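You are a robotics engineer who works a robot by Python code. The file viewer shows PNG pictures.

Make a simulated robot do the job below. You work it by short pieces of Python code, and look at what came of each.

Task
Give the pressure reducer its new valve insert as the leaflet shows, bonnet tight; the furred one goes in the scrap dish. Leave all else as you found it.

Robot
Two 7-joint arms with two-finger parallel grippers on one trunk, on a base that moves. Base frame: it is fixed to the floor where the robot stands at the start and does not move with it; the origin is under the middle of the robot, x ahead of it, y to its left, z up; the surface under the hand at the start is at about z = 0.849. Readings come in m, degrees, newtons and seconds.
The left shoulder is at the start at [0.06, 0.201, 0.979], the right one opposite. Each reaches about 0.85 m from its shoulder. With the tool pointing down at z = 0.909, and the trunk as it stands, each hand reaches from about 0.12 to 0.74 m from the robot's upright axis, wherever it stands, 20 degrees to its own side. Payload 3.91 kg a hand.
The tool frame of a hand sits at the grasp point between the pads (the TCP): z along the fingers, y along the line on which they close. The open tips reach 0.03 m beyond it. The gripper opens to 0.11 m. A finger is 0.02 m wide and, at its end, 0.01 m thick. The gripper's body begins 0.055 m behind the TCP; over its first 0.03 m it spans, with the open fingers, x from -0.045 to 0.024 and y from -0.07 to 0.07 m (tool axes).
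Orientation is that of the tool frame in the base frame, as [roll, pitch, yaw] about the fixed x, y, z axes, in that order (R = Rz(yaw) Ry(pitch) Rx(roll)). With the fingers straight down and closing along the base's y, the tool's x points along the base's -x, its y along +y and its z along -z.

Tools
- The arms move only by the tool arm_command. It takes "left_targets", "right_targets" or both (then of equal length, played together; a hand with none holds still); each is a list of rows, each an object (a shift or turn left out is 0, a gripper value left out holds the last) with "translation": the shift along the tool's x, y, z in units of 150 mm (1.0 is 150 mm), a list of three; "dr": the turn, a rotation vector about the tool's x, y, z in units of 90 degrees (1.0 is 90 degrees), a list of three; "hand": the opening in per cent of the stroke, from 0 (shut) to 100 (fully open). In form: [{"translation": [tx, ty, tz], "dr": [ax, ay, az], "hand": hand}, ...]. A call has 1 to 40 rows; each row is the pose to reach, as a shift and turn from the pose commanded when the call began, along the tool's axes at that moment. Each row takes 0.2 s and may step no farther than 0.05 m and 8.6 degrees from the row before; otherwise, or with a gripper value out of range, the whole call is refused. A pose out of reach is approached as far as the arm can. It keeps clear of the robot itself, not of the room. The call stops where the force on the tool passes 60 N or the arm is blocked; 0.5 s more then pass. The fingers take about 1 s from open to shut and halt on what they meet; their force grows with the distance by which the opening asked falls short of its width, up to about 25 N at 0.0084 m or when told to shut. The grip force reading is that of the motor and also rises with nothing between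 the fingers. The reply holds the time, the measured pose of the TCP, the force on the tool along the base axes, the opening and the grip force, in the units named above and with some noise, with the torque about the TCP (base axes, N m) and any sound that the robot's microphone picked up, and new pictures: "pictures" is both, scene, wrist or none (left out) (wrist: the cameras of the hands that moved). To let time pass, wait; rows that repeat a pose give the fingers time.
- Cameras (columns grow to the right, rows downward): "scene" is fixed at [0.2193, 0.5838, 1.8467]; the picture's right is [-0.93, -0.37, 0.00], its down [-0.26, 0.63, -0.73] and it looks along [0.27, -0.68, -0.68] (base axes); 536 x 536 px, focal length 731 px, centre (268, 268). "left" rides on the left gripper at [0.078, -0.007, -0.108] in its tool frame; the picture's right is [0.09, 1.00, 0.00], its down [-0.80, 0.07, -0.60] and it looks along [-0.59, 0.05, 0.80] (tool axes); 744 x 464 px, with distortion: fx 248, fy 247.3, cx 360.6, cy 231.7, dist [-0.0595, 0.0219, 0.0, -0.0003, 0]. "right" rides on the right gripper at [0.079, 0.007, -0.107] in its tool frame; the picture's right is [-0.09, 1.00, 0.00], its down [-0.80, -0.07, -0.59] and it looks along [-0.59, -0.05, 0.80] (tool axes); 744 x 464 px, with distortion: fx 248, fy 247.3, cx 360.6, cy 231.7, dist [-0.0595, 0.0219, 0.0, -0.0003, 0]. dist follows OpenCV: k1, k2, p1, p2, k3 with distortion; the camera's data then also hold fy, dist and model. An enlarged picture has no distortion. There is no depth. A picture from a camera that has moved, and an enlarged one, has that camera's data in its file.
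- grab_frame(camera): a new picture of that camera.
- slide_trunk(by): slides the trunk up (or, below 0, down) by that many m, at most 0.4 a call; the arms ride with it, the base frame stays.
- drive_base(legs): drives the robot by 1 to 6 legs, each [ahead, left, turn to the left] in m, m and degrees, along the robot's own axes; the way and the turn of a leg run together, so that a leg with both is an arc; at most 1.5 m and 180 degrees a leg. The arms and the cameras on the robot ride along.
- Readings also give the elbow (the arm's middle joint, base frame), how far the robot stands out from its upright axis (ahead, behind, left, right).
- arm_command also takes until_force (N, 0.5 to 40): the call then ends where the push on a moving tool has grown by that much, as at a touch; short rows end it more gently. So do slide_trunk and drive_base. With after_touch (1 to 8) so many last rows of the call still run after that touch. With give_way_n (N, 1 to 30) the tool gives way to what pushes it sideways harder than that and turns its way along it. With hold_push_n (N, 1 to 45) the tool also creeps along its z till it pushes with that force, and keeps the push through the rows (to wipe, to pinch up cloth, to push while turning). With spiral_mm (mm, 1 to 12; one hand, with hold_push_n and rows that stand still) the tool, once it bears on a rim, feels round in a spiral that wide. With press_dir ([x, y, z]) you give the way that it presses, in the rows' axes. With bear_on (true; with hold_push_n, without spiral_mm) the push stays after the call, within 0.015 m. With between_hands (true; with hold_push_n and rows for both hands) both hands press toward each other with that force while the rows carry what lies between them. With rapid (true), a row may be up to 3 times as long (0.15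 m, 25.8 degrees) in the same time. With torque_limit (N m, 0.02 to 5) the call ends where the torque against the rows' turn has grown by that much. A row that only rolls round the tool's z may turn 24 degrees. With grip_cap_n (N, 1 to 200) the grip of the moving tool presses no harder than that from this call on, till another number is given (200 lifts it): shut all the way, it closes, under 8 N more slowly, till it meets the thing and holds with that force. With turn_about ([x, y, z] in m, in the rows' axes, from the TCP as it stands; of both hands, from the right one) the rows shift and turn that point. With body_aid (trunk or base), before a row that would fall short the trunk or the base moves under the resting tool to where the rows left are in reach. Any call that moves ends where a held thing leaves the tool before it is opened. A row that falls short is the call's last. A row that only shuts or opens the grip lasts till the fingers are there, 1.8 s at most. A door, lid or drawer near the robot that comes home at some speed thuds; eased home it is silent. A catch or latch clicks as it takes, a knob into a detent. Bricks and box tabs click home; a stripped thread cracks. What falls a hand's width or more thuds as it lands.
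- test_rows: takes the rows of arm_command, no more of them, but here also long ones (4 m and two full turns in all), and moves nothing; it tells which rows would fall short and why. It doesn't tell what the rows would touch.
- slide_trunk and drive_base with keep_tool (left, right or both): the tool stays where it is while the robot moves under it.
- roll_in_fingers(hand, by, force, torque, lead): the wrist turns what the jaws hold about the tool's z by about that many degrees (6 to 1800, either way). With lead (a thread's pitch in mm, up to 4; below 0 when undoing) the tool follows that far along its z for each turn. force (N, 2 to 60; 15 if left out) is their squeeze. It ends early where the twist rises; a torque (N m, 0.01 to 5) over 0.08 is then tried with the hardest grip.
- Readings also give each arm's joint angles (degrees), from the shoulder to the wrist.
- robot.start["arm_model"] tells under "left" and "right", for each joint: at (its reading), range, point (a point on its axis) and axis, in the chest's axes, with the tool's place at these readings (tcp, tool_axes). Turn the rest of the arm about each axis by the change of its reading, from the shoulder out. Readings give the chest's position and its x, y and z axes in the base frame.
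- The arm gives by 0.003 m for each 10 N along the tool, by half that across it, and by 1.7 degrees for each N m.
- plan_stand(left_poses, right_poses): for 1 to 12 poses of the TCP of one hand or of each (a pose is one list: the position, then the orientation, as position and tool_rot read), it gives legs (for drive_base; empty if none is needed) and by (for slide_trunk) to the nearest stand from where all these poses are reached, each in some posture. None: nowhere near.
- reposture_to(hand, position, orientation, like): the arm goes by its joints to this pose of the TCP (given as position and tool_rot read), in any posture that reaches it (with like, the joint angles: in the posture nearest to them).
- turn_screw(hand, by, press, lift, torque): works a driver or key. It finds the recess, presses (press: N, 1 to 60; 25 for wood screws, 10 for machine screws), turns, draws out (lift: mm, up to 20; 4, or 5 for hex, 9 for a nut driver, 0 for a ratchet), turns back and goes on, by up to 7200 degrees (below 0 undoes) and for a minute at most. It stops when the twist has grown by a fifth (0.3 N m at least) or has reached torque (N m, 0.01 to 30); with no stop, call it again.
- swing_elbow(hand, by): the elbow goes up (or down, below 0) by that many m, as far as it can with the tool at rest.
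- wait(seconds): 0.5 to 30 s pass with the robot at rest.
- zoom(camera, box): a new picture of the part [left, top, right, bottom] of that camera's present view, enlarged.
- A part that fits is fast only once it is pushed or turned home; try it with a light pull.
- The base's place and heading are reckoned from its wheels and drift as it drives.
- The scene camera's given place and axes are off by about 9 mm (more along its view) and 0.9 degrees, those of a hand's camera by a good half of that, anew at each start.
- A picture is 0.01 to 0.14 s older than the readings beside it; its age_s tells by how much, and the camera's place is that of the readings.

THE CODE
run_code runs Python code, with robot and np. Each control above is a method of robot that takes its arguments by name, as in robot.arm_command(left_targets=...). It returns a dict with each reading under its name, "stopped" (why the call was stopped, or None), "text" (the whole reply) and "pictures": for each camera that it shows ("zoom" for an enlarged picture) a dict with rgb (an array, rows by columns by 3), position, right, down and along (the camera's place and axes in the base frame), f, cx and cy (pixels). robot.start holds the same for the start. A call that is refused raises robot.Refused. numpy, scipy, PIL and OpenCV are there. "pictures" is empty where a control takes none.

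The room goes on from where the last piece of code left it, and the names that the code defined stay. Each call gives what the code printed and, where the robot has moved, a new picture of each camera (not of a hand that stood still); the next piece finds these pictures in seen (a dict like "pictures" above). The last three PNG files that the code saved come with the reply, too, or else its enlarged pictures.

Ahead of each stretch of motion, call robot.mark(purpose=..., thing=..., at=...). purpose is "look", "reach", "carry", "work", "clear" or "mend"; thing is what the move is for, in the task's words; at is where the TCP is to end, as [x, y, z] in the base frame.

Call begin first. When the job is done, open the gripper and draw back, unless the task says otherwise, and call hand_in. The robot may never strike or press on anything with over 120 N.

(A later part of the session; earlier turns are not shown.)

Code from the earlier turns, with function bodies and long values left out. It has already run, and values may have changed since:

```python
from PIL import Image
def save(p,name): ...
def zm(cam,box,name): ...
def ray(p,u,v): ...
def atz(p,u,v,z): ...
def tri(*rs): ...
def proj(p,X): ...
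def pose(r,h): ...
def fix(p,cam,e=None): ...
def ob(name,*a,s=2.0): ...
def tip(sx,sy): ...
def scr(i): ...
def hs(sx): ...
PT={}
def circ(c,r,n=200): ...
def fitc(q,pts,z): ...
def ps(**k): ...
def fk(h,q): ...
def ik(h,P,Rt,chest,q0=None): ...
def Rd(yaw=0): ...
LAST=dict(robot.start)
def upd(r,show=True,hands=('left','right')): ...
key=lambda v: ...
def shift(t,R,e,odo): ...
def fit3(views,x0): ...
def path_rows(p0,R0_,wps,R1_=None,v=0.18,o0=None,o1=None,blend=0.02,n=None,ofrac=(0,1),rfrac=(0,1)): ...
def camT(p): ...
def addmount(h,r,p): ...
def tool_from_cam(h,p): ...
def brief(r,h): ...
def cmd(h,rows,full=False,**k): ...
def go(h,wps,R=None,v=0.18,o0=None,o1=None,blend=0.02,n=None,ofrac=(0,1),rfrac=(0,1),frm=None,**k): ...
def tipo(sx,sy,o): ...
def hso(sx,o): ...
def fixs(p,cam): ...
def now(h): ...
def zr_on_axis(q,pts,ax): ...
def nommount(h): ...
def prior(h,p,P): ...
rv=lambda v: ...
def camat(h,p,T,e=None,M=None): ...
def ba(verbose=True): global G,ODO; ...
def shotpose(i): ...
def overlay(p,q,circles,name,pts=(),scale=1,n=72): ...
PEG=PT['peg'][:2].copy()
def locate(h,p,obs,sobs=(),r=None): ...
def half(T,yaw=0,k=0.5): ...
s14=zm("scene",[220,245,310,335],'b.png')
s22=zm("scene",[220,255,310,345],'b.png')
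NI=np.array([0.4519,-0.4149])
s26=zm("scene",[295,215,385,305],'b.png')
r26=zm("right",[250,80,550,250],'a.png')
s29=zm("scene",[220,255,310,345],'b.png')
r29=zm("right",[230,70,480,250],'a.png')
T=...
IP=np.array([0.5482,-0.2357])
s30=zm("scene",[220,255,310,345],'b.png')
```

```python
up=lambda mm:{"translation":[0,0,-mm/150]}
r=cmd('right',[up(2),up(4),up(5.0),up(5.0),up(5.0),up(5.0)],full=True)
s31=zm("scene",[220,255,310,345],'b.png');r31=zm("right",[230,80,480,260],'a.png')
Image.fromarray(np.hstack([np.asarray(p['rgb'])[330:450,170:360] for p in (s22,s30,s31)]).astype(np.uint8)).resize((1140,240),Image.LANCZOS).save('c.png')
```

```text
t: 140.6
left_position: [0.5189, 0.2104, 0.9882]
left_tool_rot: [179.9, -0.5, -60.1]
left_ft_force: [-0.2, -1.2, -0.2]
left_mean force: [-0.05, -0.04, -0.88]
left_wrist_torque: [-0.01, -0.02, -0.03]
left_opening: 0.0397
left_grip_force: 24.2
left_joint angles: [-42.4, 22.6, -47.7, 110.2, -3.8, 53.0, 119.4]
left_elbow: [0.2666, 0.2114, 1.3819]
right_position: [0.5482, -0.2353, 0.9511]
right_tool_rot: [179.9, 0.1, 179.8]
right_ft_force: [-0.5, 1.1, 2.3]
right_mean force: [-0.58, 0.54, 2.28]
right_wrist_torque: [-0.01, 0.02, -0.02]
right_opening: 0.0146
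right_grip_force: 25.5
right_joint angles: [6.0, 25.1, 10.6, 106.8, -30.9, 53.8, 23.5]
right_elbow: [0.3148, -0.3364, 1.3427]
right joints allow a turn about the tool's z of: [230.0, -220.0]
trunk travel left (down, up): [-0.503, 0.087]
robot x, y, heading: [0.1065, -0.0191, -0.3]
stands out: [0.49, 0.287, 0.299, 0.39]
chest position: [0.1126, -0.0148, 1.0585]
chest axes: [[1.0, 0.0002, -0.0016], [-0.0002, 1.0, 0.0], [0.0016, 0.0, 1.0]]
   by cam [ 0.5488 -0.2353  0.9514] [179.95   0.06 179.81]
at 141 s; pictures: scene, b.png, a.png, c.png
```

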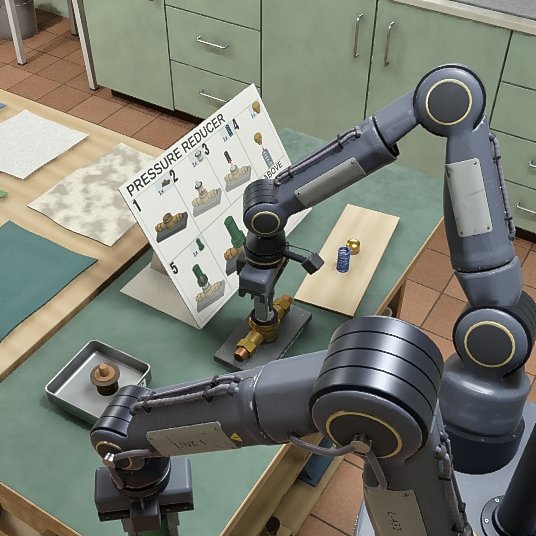

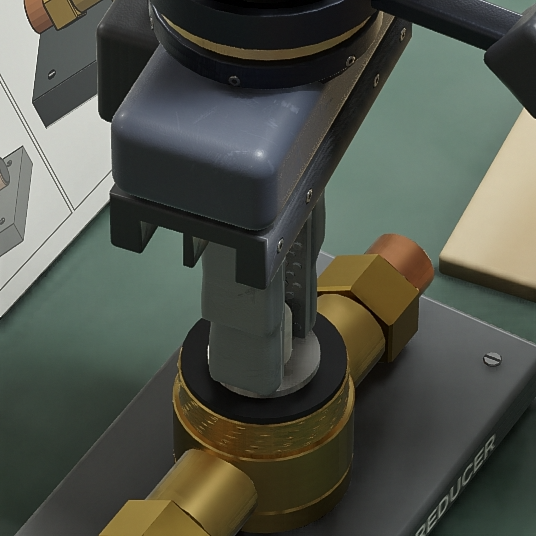

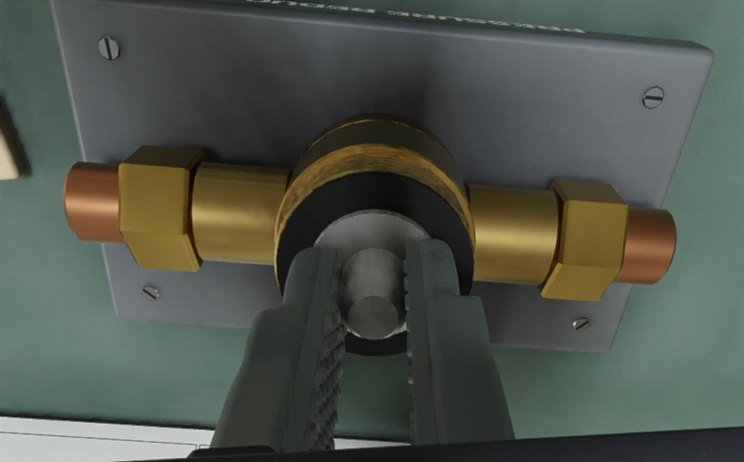

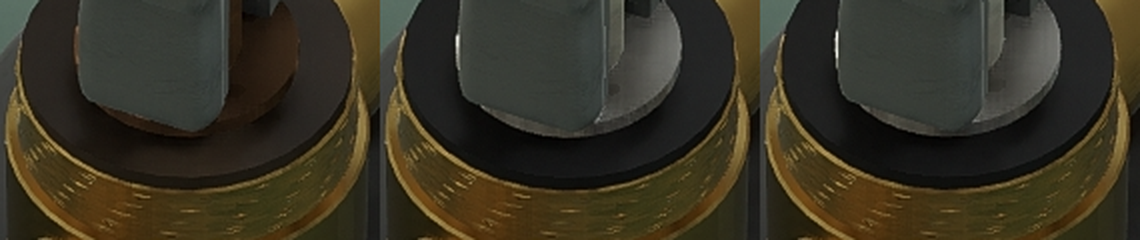

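```python
r=cmd('right',[up(1.5),up(3),up(3),up(3),up(3)]);print(r['right_mean force'])
s32=zm("scene",[220,255,310,345],'b.png')
Image.fromarray(np.hstack([np.asarray(p['rgb'])[330:450,170:360] for p in (s22,s30,s32)]).astype(np.uint8)).resize((1140,240),Image.LANCZOS).save('c.png')
```

```text
t 141.8 right [0.5491, -0.2366, 0.9548] [179.9, 0.1, 179.7] F [-0.6, -0.4, -0.8] T [0.0, -0.03, -0.01] open 0.0146 grip 25.0 stopped None
  > right joints allow a turn about the tool's z of: [230.0, -220.0]
   by cam [ 0.548  -0.2351  0.9545] [179.84   0.2  179.83]
[0.18, -0.33, -0.61]
at 142 s; pictures: scene, right, b.png, c.png
```

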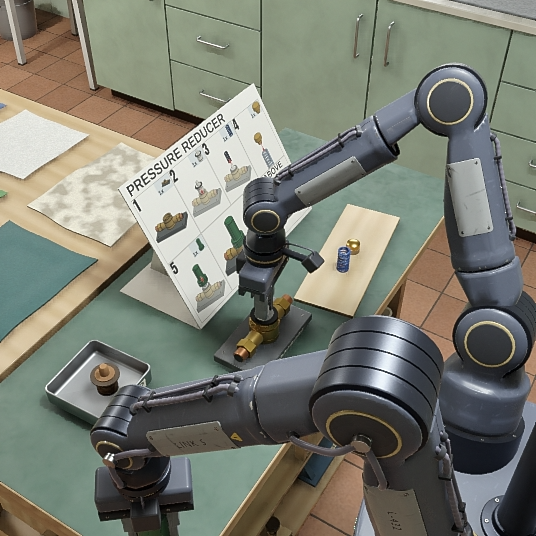

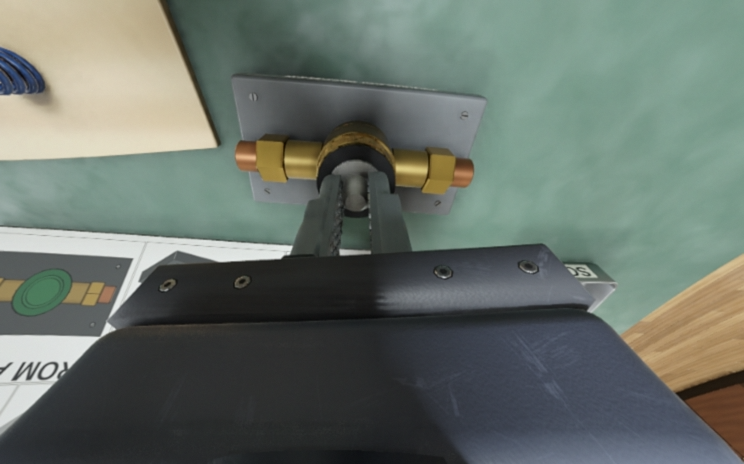

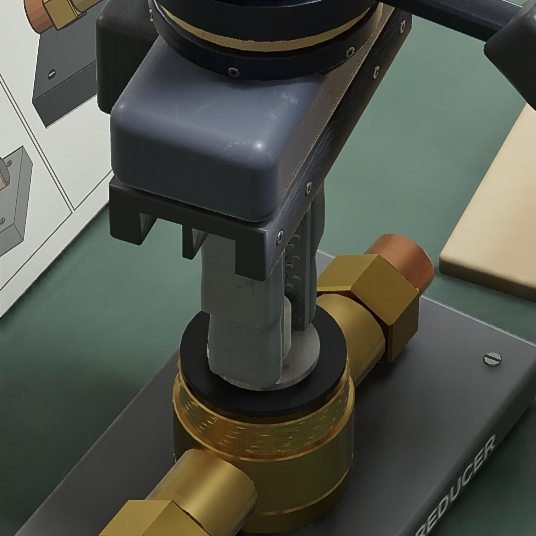

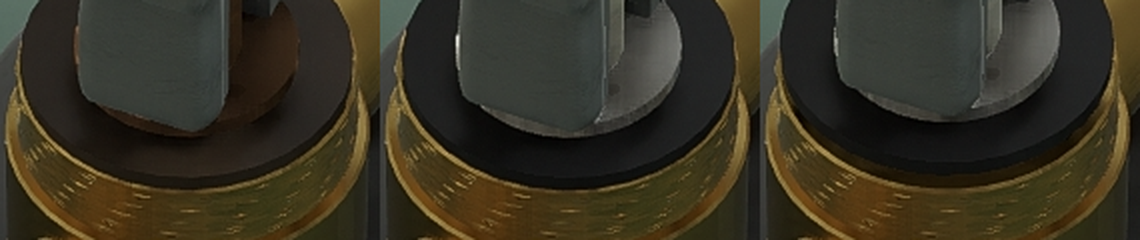

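```python
robot.mark(purpose="work",thing="new valve insert",at=[*IP,0.952])
p,Rn=now('right')
r=go('right',[p+[0,0,0.036]],None,v=0.06,frm=(p,Rn))
s33=zm("scene",[220,255,310,345],'a.png')
p,Rn=now('right')
r=go('right',[[*p[:2],0.9495]],None,v=0.018,frm=(p,Rn),until_force=2.0)
s34=zm("scene",[220,255,310,345],'b.png')
Image.fromarray(np.hstack([np.asarray(p['rgb'])[330:450,170:360] for p in (s22,s30,s34)]).astype(np.uint8)).resize((1140,240),Image.LANCZOS).save('c.png')
```

```text
t 143.4 right [0.5479, -0.2372, 0.9909] [179.9, 0.1, 179.8] F [0.4, 0.4, 0.0] T [-0.01, 0.0, 0.03] open 0.0146 grip 25.3 stopped None
  > right joints allow a turn about the tool's z of: [160.0, -220.0]
   by cam [ 0.5474 -0.2351  0.9909] [179.8    0.19 179.86]
t 147.4 right [0.5486, -0.2362, 0.9505] [179.9, 0.1, 179.7] F [0.3, -0.6, -0.3] T [0.01, 0.0, -0.01] open 0.0146 grip 25.2 stopped stopped in row 18 (right hand): the force on the tool changed by as much as was asked; the commanded pose now lies on the row's line, as far along as the tool got
  > right joints allow a turn about the tool's z of: [230.0, -220.0]
  > stopped in row 18 (right hand): the force on the tool changed by as much as was asked; the commanded pose now lies on the row's line, as far along as the tool got
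   by cam [ 0.5479 -0.2368  0.9514] [179.86   0.08 179.79]
at 147 s; pictures: scene, right, a.png, b.png, c.png
```

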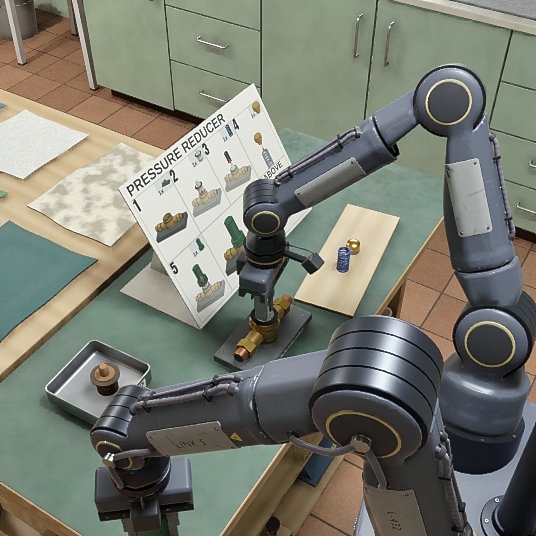

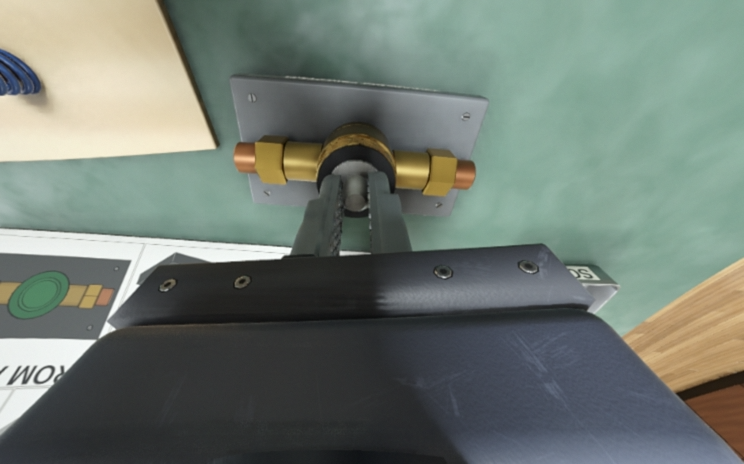

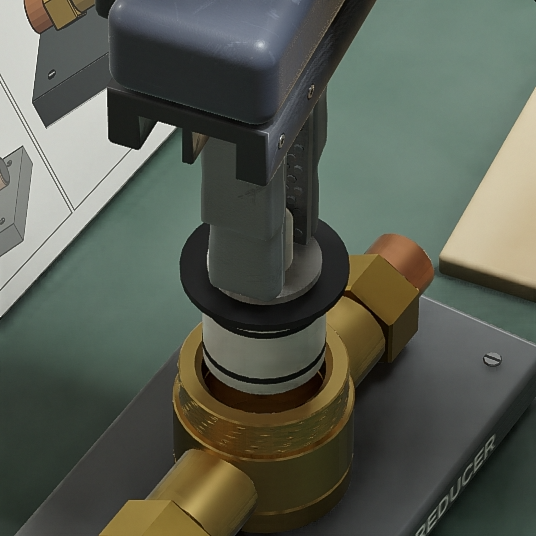

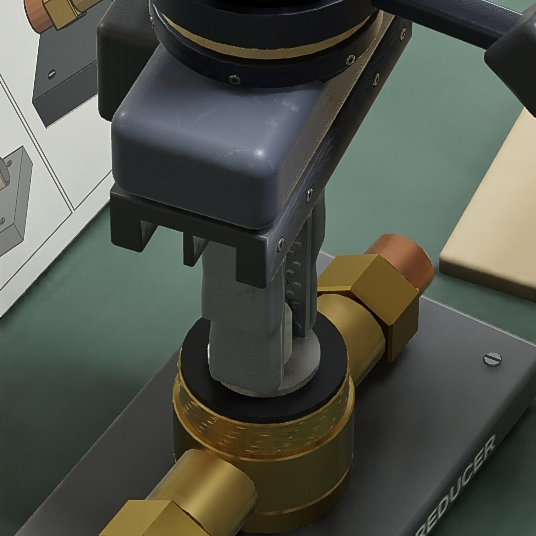

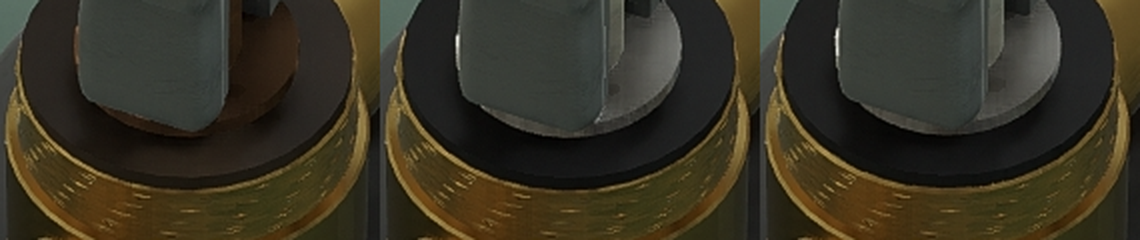

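```python
r=cmd('right',[up(-2),up(-5),up(-7.5)])
s35=zm("scene",[220,255,310,345],'b.png')
Image.fromarray(np.hstack([np.asarray(p['rgb'])[330:450,170:360] for p in (s22,s34,s35)]).astype(np.uint8)).resize((1140,240),Image.LANCZOS).save('c.png')
```

```text
t 148.3 right [0.5489, -0.2357, 0.9505] [180.0, 0.1, 179.7] F [-3.9, -0.5, 20.5] T [-0.02, 0.11, 0.02] open 0.0146 grip 25.0 stopped None
  > right joints allow a turn about the tool's z of: [230.0, -220.0]
   by cam [ 0.5483 -0.2357  0.9526] [-179.96    0.13  179.82]
at 148 s; pictures: scene, b.png, c.png
```

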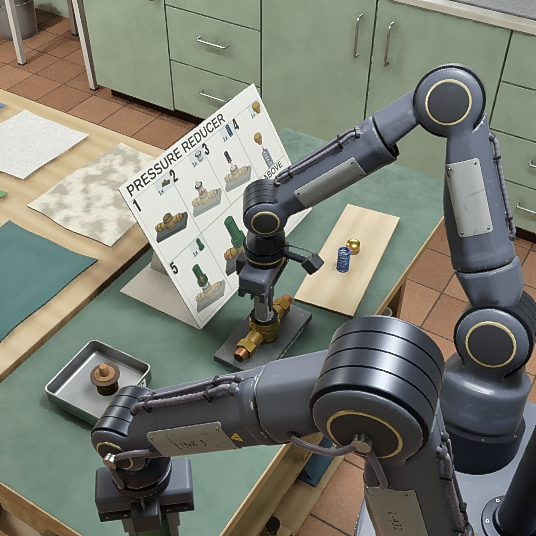

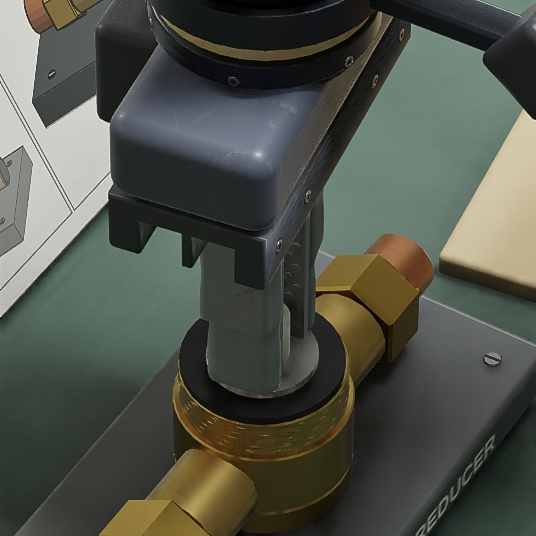

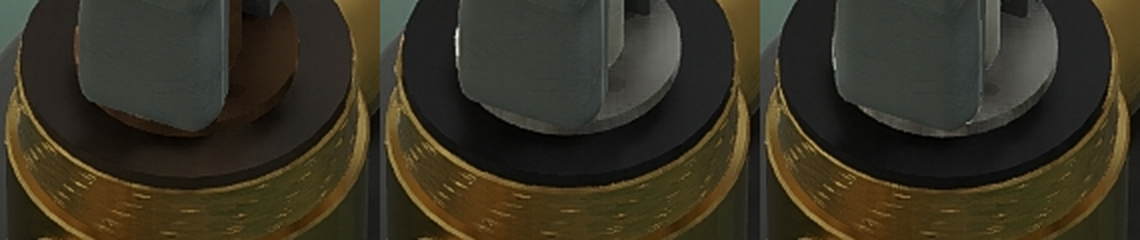

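```python
robot.mark(purpose="clear",thing="new valve insert",at=[*IP,0.99])
r=cmd('right',[up(4),up(7.3),{**up(7.3),"hand":0.036/0.11*100}])
SP=PEG+[0.0003,0.0003]
robot.mark(purpose="reach",thing="spring",at=[*SP,0.910])
p=now('right')[0]
r=go('right',[[*p[:2],1.0],[*SP,0.985],[*SP,0.948]],None,v=0.18,blend=0.025)
R36=dict(LAST)
s36=zm("scene",[298,205,388,295],'b.png');r36=zm("right",[230,90,600,250],'a.png');s36b=zm("scene",[220,255,310,345],'c.png')
```

```text
t 149.7 right [0.5484, -0.2363, 0.9501] [179.9, 0.1, 179.8] F [0.4, 0.1, 0.0] T [0.01, 0.02, 0.0] open 0.0358 grip 0.0 stopped None
  > right joints allow a turn about the tool's z of: [230.0, -220.0]
   by cam [ 0.5477 -0.2362  0.9514] [179.94   0.2  179.79]
t 152.9 right [0.4735, -0.4635, 0.9477] [179.9, 0.0, 179.7] F [-0.1, -0.1, 0.0] T [0.0, -0.02, 0.0] open 0.0358 grip 0.1 stopped None
  > right joints allow a turn about the tool's z of: [260.0, -160.0]
   by cam [ 0.4723 -0.4632  0.9488] [179.84   0.13 179.9 ]
at 153 s; pictures: scene, right, b.png, a.png, c.png
```

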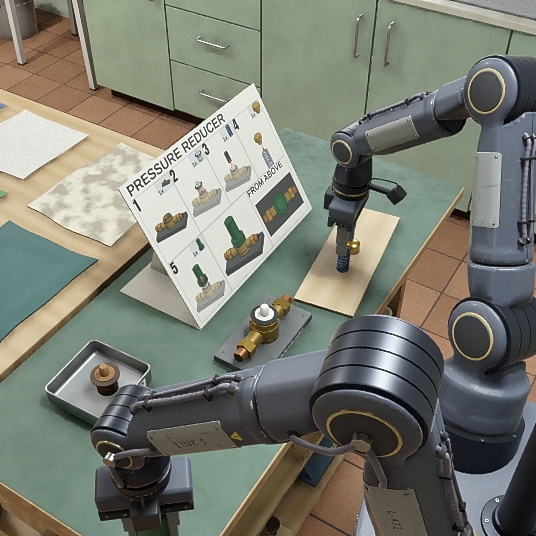

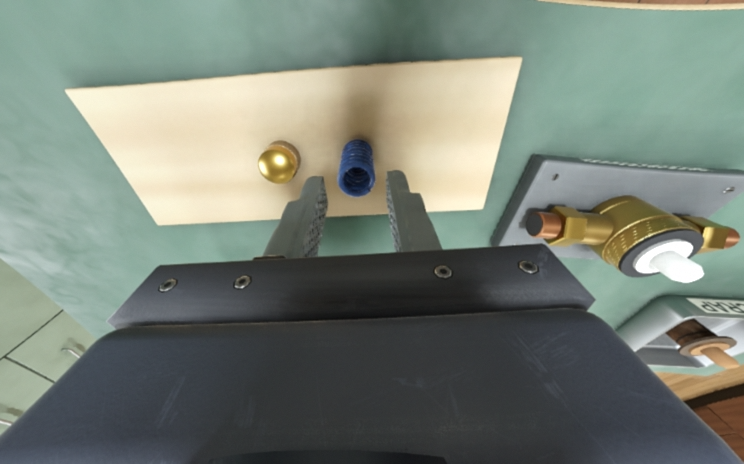

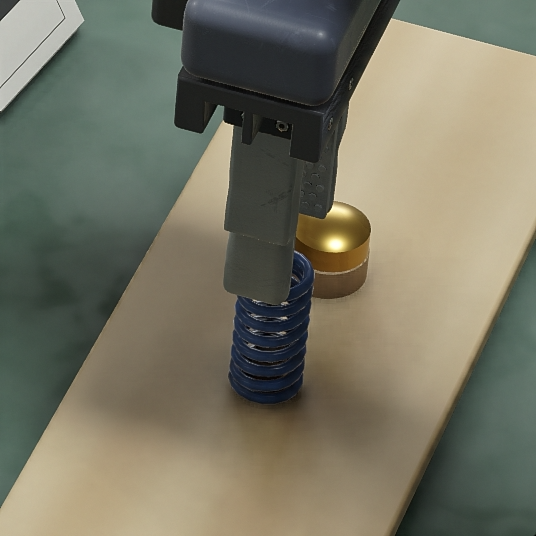

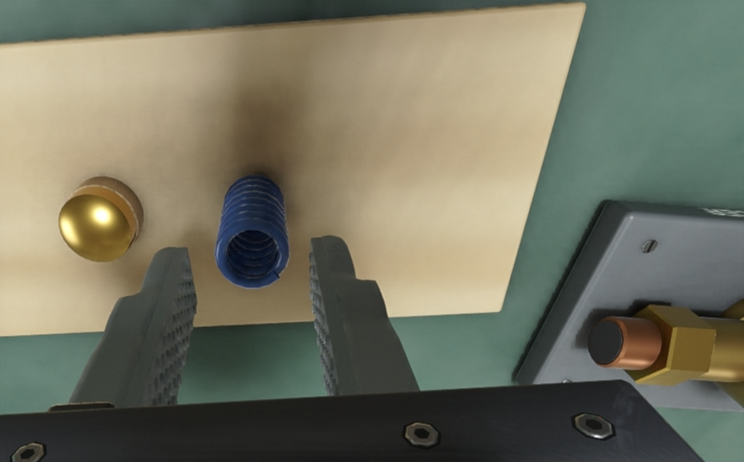

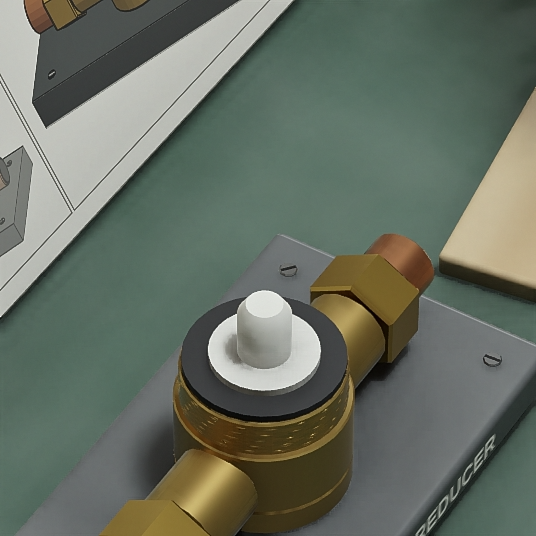

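```python
T=locate('right',r36,[(r36,'screwA',649,247),(r36,'bc2',501,311)],[(s36,scr(3),329,124),(s36,scr(2),352,84),(s36,hso(1,.0358),282,126),(s36,tipo(1,-1,.0358),324,219)])
print(fitc(camat('right',r36,T),[(215,255),(226,279),(252,289),(278,279),(289,254),(278,229),(252,220),(226,230)],0.9055))
r=go('right',[[*SP,0.938],[*SP,0.9095]],None,v=0.07,frm=T,blend=0.004)
r=cmd('right',[{"hand":0}],grip_cap_n=12)
R37=dict(LAST)
s37=zm("scene",[298,205,388,295],'b.png');r37=zm("right",[290,130,420,240],'a.png')
```

```text
fix [ 0.4726 -0.4645  0.9479] [179.91   0.09 179.77] corr [-0.1 -1.2 -0.6] max px 1.7
(array([ 0.4728, -0.4644,  0.0125]), np.float64(0.00021812969119376635))
t 154.3 right [0.4727, -0.4645, 0.9113] [179.9, 0.1, 179.7] F [-0.3, 0.6, -0.1] T [0.02, -0.01, -0.01] open 0.0358 grip 0.1 stopped None
  > right joints allow a turn about the tool's z of: [260.0, -170.0]
   by cam [ 0.4713 -0.4659  0.9101] [179.95   0.13 179.87]
t 156.0 right [0.4735, -0.4647, 0.9103] [-179.7, 0.1, 179.9] F [1.0, -0.2, 2.2] T [0.05, 0.0, 0.03] open 0.0244 grip 12.7 stopped None
  > right joints allow a turn about the tool's z of: [260.0, -170.0]
   by cam [ 0.4716 -0.4649  0.9093] [-179.9     0.1   179.79]
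at 156 s; pictures: scene, right, b.png, a.png
```

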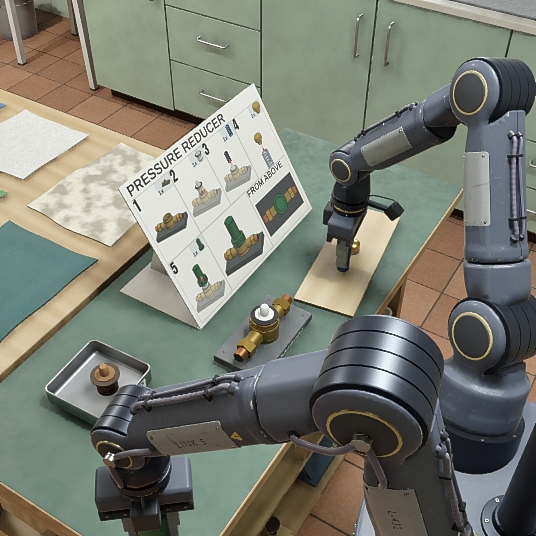

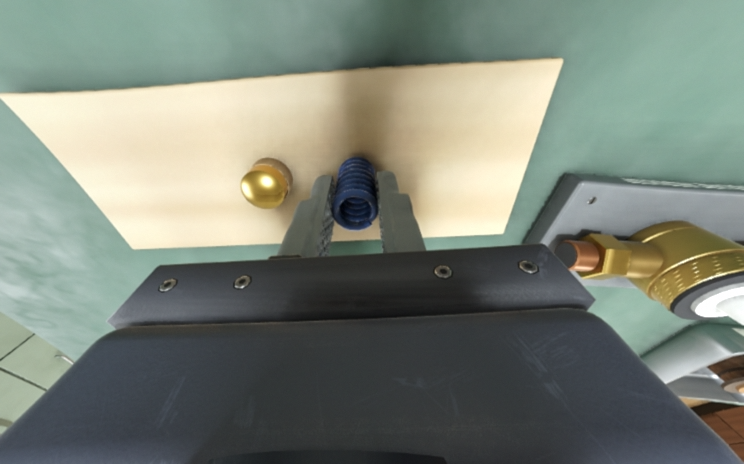

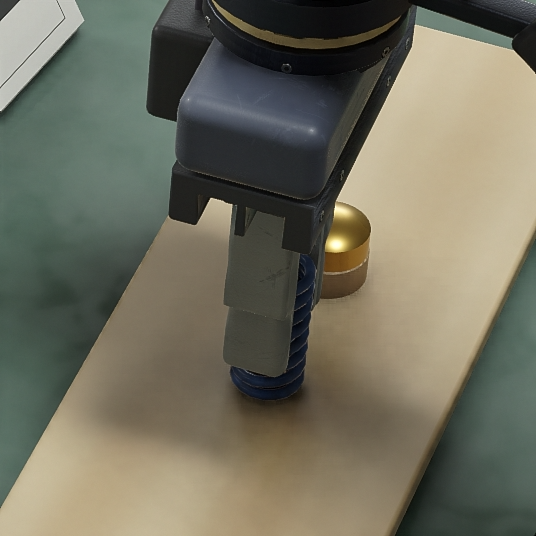

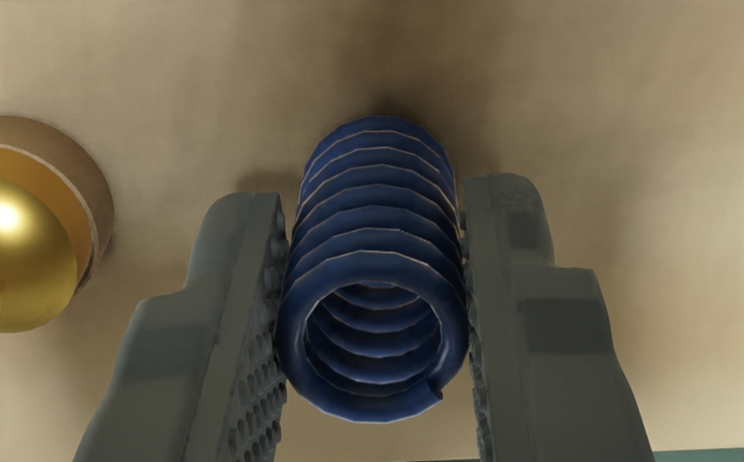

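```python
ST=np.array([0.5478,-0.2359])
robot.mark(purpose="carry",thing="spring",at=[*ST,0.973])
T=(np.array([0.4723,-0.4654,0.9099]),now('right')[1])
r=go('right',[[*T[0][:2],1.01],[*ST,1.025],[*ST,0.999]],None,v=0.17,frm=T,blend=0.035)
R38=dict(LAST)
s38=zm("scene",[220,255,310,345],'b.png');r38=zm("right",[230,70,480,250],'a.png')
```

```text
t 159.8 right [0.5482, -0.2349, 0.9999] [-179.7, 0.0, 179.9] F [0.5, -0.3, -0.9] T [0.0, -0.04, 0.01] open 0.0244 grip 12.4 stopped None
  > right joints allow a turn about the tool's z of: [160.0, -220.0]
   by cam [ 0.5473 -0.2364  1.0004] [-179.71   -0.    179.77]
at 160 s; pictures: scene, right, b.png, a.png
```

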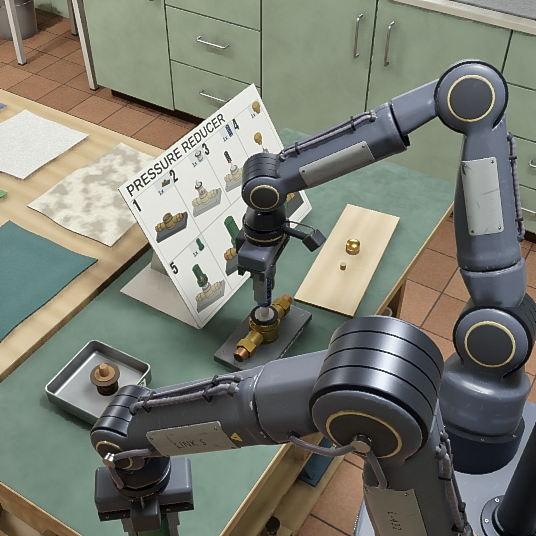

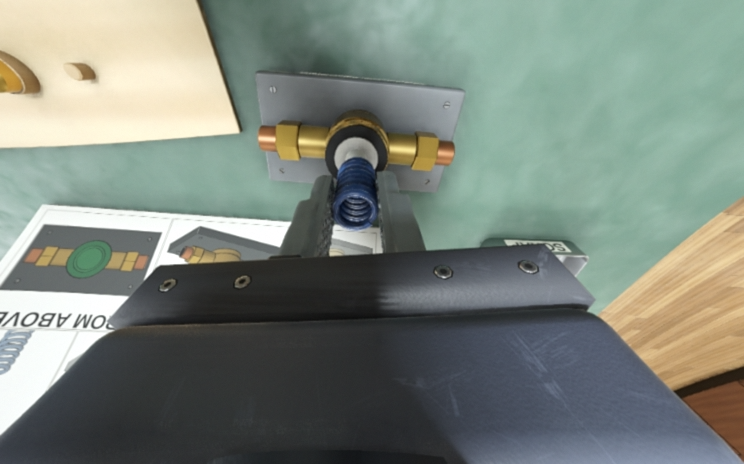

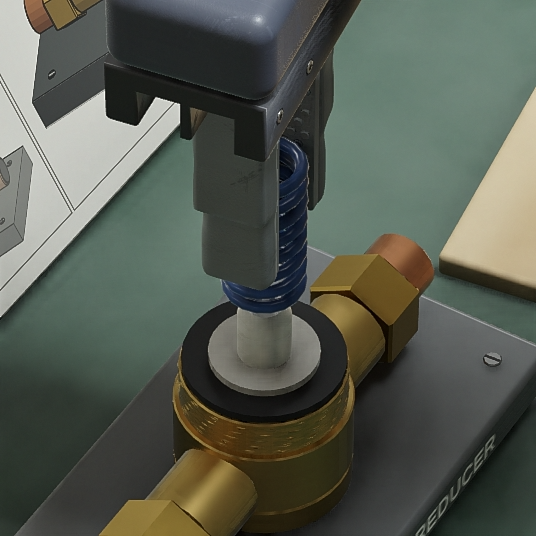

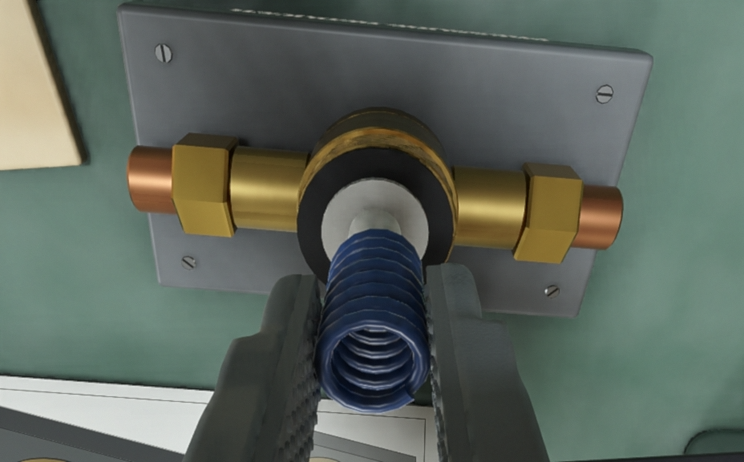

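```python
T=locate('right',r38,[(r38,'screwA',164,53),(r38,'screwC',604.5,94),(r38,'screwD',189,262),(r38,'screwB',551,291)],[(s38,scr(3),280,117),(s38,scr(2),310,67)])
r=go('right',[[*ST,0.996],[*ST,0.9715]],None,v=0.025,frm=T,blend=0.002,until_force=5)
R39=dict(LAST)
s39=zm("scene",[220,245,310,335],'b.png');r39=zm("right",[290,130,420,240],'a.png')
Image.fromarray(np.hstack([np.asarray(p['rgb'])[250:490,170:360] for p in (s14,s39)]).astype(np.uint8)).resize((760,480),Image.LANCZOS).save('c.png')
```

```text
fix [ 0.5479 -0.2353  1.0006] [-179.76    0.04  179.85] corr [0.3 0.6 0.4] max px 1.3
t 161.8 right [0.5473, -0.236, 0.9736] [-179.8, 0.1, -180.0] F [0.5, -0.2, 1.8] T [0.02, -0.01, 0.0] open 0.0244 grip 12.4 stopped None
  > right joints allow a turn about the tool's z of: [230.0, -220.0]
   by cam [ 0.5471 -0.2355  0.9722] [-179.87    0.11  179.92]
at 162 s; pictures: scene, right, b.png, a.png, c.png
```

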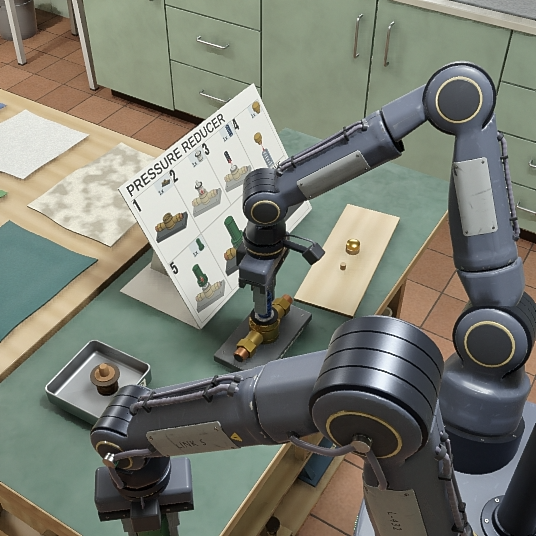

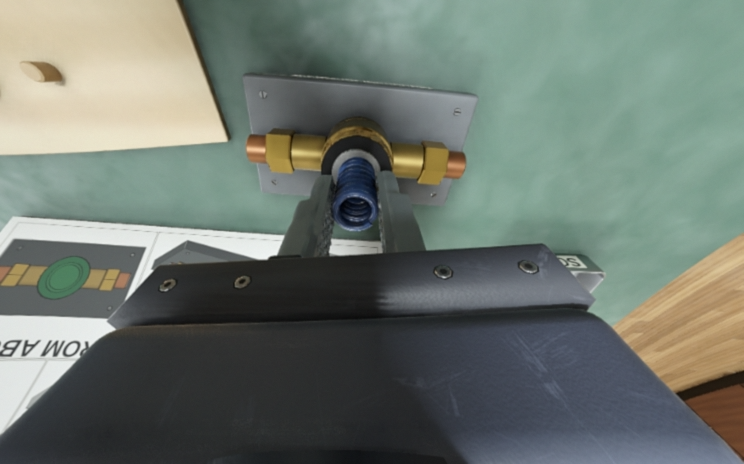

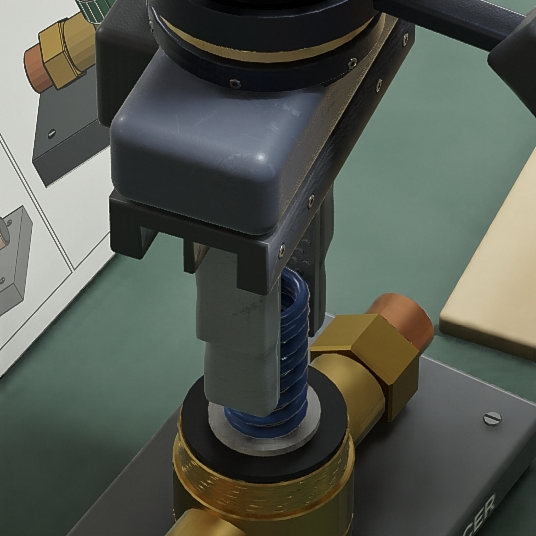

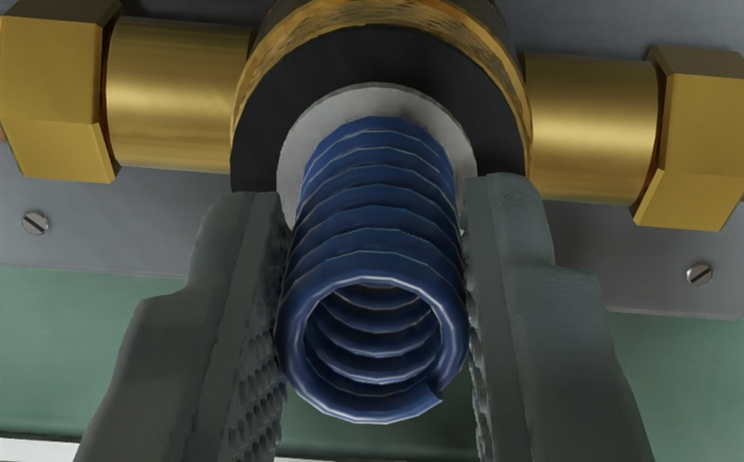

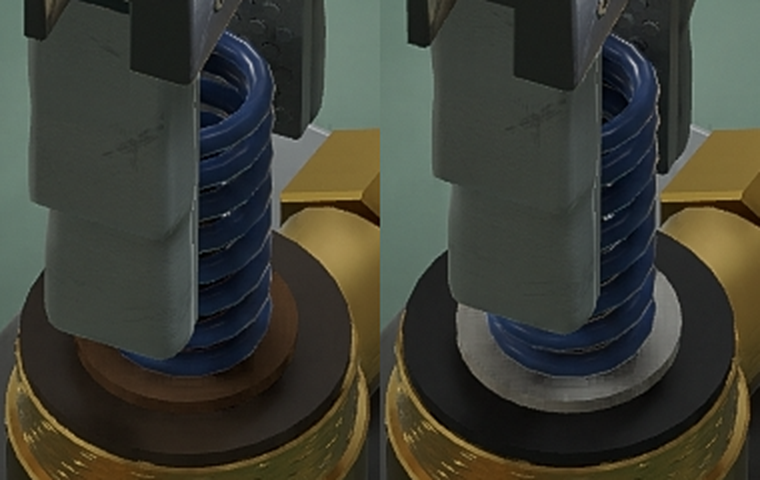

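```python
robot.mark(purpose="clear",thing="spring",at=[*ST,1.03])
r=cmd('right',[{"hand":0.039/0.11*100}])
CP=np.array([0.4702,-0.5249])
robot.mark(purpose="reach",thing="spring cap",at=[*CP,0.9012])
p=now('right')[0]
r=go('right',[[*p[:2],1.04],[*CP,0.975],[*CP,0.922]],None,v=0.18,blend=0.03)
R40=dict(LAST)
s40=zm("scene",[305,185,395,275],'b.png');r40=zm("right",[290,100,490,230],'a.png');s40b=zm("scene",[220,245,310,335],'c.png')
```

```text
t 162.6 right [0.5476, -0.2358, 0.9706] [-179.8, 0.0, -180.0] F [-0.9, 0.0, 0.1] T [0.01, 0.0, -0.02] open 0.0395 grip 0.1 stopped None
  > right joints allow a turn about the tool's z of: [230.0, -220.0]
   by cam [ 0.5489 -0.2367  0.9711] [-179.83   -0.06  179.96]
t 166.6 right [0.4698, -0.5269, 0.9199] [-179.8, 0.0, 179.9] F [-0.8, 0.8, 0.6] T [0.03, 0.0, 0.0] open 0.0395 grip 0.0 stopped None
  > right joints allow a turn about the tool's z of: [260.0, -160.0]
   by cam [ 0.4683 -0.5255  0.9205] [-179.94   -0.06  179.84]
at 167 s; pictures: scene, right, b.png, a.png, c.png
```

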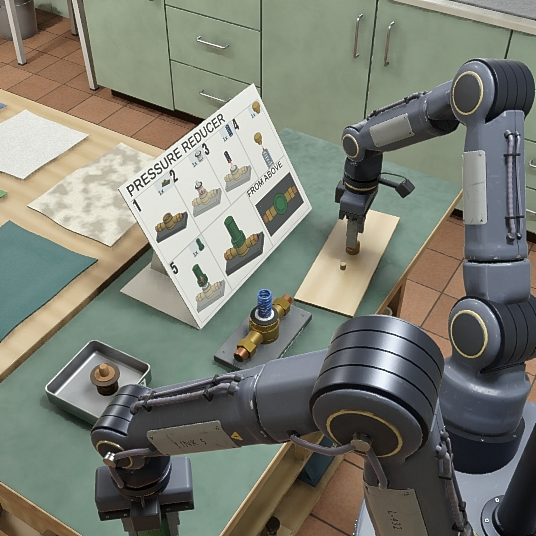

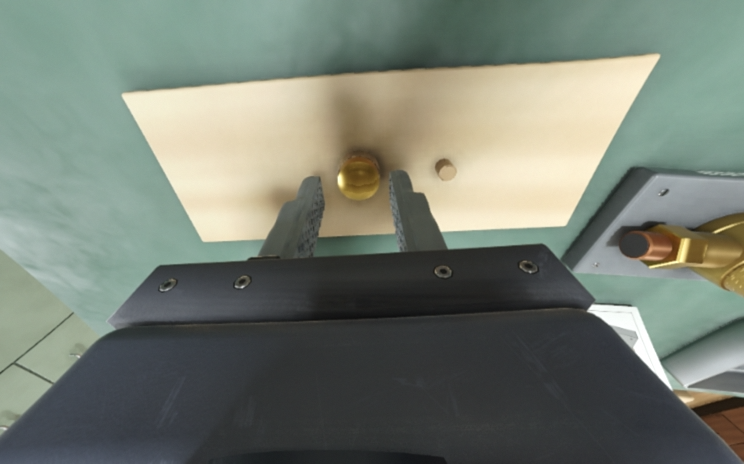

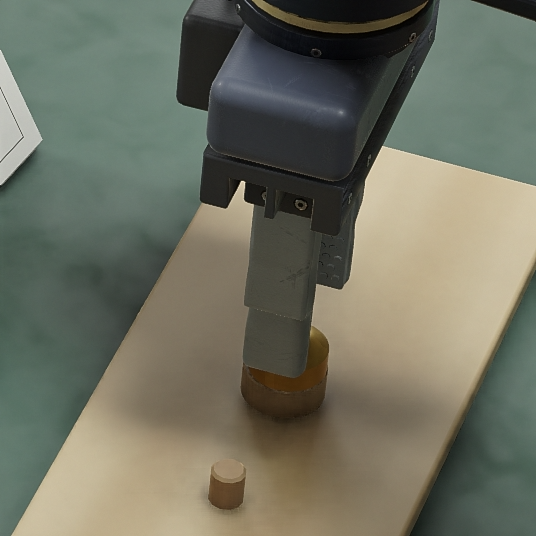

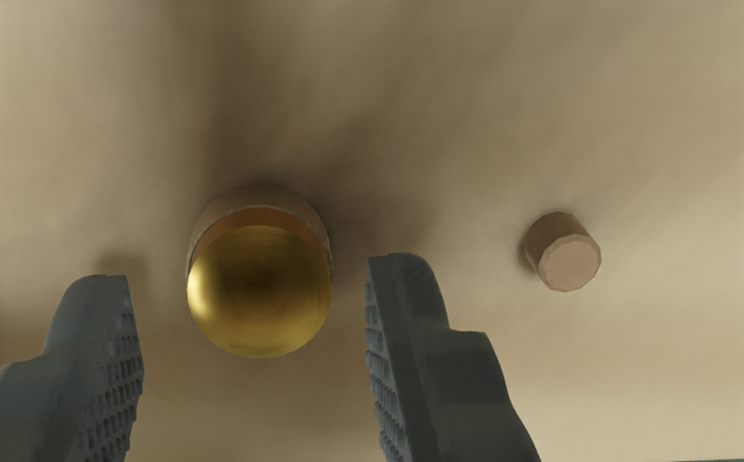

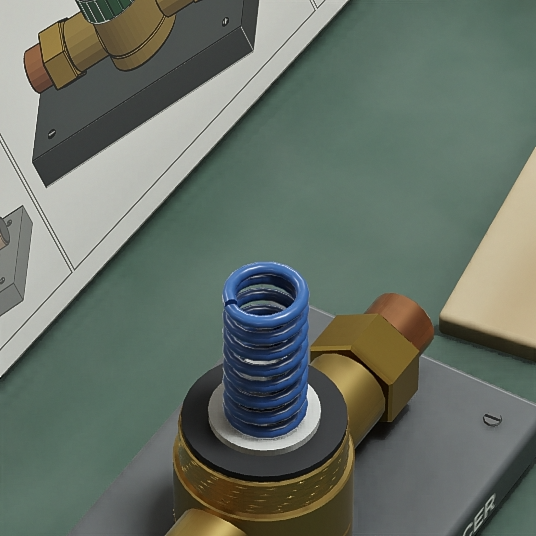

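```python
T=locate('right',r40,[(r40,'peg',570,265)],[(s40,scr(3),350,199),(s40,scr(2),370,161),(s40,hso(1,.0395),301,205),(s40,tipo(1,-1,.0395),342,290)])
c,_=fitc(camat('right',r40,T),[(187,293),(207,245),(260,225),(311,244),(331,292),(310,339),(259,358),(208,340)],0.879);print(c,_)
CP=(CP+c[:2])/2
r=go('right',[[*CP,0.915],[*CP,0.9017]],None,v=0.05,frm=T,blend=0.003)
r41=zm("right",[290,130,420,230],'c.png')
print(now('right')[0])
if now('right')[0][2]>0.9003:
    r=cmd('right',[{"hand":0}],grip_cap_n=12)
R42=dict(LAST)
s42=zm("scene",[305,185,395,275],'b.png');r42=zm("right",[290,130,420,230],'a.png')
```

```text
fix [ 0.4688 -0.5263  0.9202] [-179.87    0.01  179.85] corr [-0.  -0.3 -0.1] max px 2.0
[ 0.4693 -0.5251  0.0136] 0.00020918181247628863
t 167.5 right [0.4704, -0.5229, 0.9017] [-180.0, 0.0, 179.8] F [-1.2, 0.1, 0.5] T [0.0, 0.0, 0.0] open 0.0395 grip 0.1 stopped None
  > right joints allow a turn about the tool's z of: [260.0, -160.0]
   by cam [ 0.47   -0.5236  0.9023] [-179.89   -0.08  179.84]
[ 0.4702 -0.5232  0.902 ]
t 169.4 right [0.4706, -0.5225, 0.902] [-179.9, 0.2, 179.9] F [0.1, 0.1, 0.2] T [0.01, 0.0, -0.01] open 0.0256 grip 12.0 stopped None
  > right joints allow a turn about the tool's z of: [260.0, -160.0]
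   by cam [ 0.4701 -0.5231  0.9028] [-179.67    0.11  179.93]
at 169 s; pictures: scene, right, c.png, b.png, a.png
```

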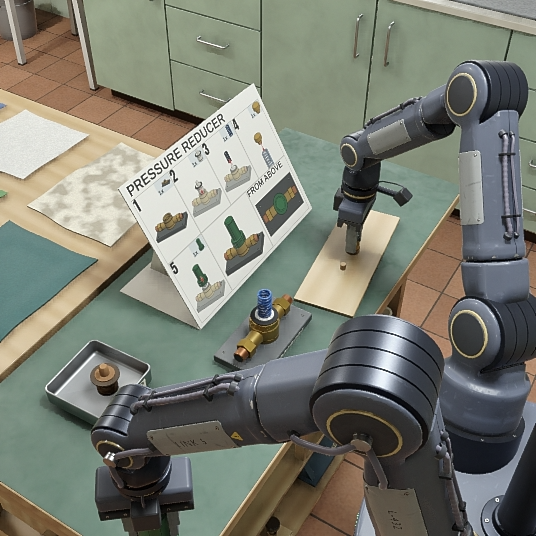

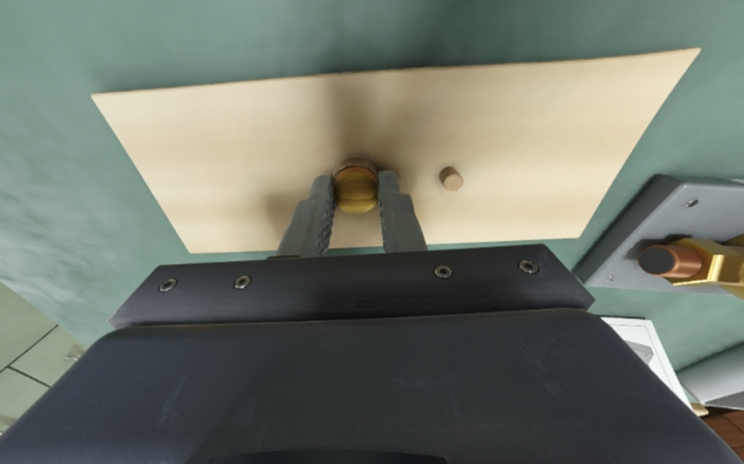

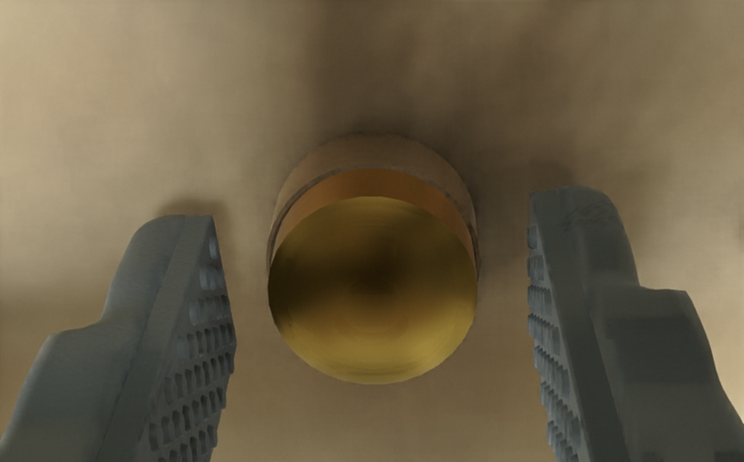

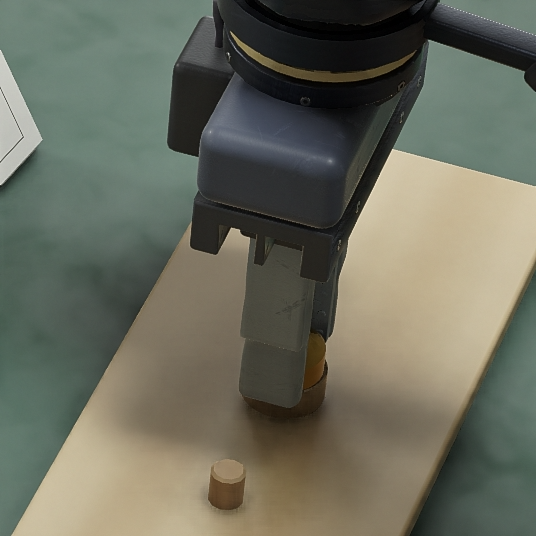

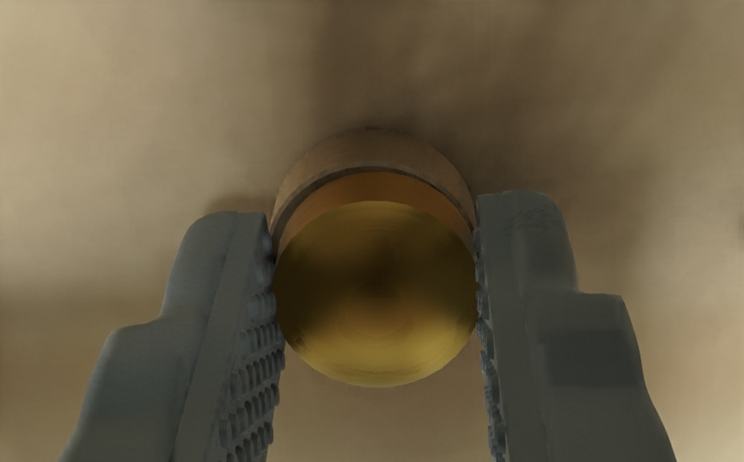

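```python
CT=np.array([0.5475,-0.2361])
robot.mark(purpose="carry",thing="spring cap",at=[*CT,1.001])
T=(np.array([0.4700,-0.5242,0.9022]),now('right')[1])
r=go('right',[[*T[0][:2],0.98],[CT[0]-0.015,CT[1]-0.055,1.045],[*CT,1.045],[*CT,1.024]],None,v=0.17,frm=T,blend=0.035)
R43=dict(LAST)
s43=zm("scene",[220,245,310,335],'b.png');r43=zm("right",[250,70,470,230],'a.png');r43b=zm("right",[290,130,420,230],'c.png')
```

```text
t 173.3 right [0.5498, -0.2349, 1.0262] [-179.9, 0.2, 179.8] F [-0.7, -0.3, -1.1] T [-0.01, 0.0, -0.01] open 0.0256 grip 12.7 stopped None
  > right joints allow a turn about the tool's z of: [160.0, -220.0]
   by cam [ 0.5496 -0.2356  1.026 ] [-179.83    0.24  179.75]
at 173 s; pictures: scene, right, b.png, a.png, c.png
```

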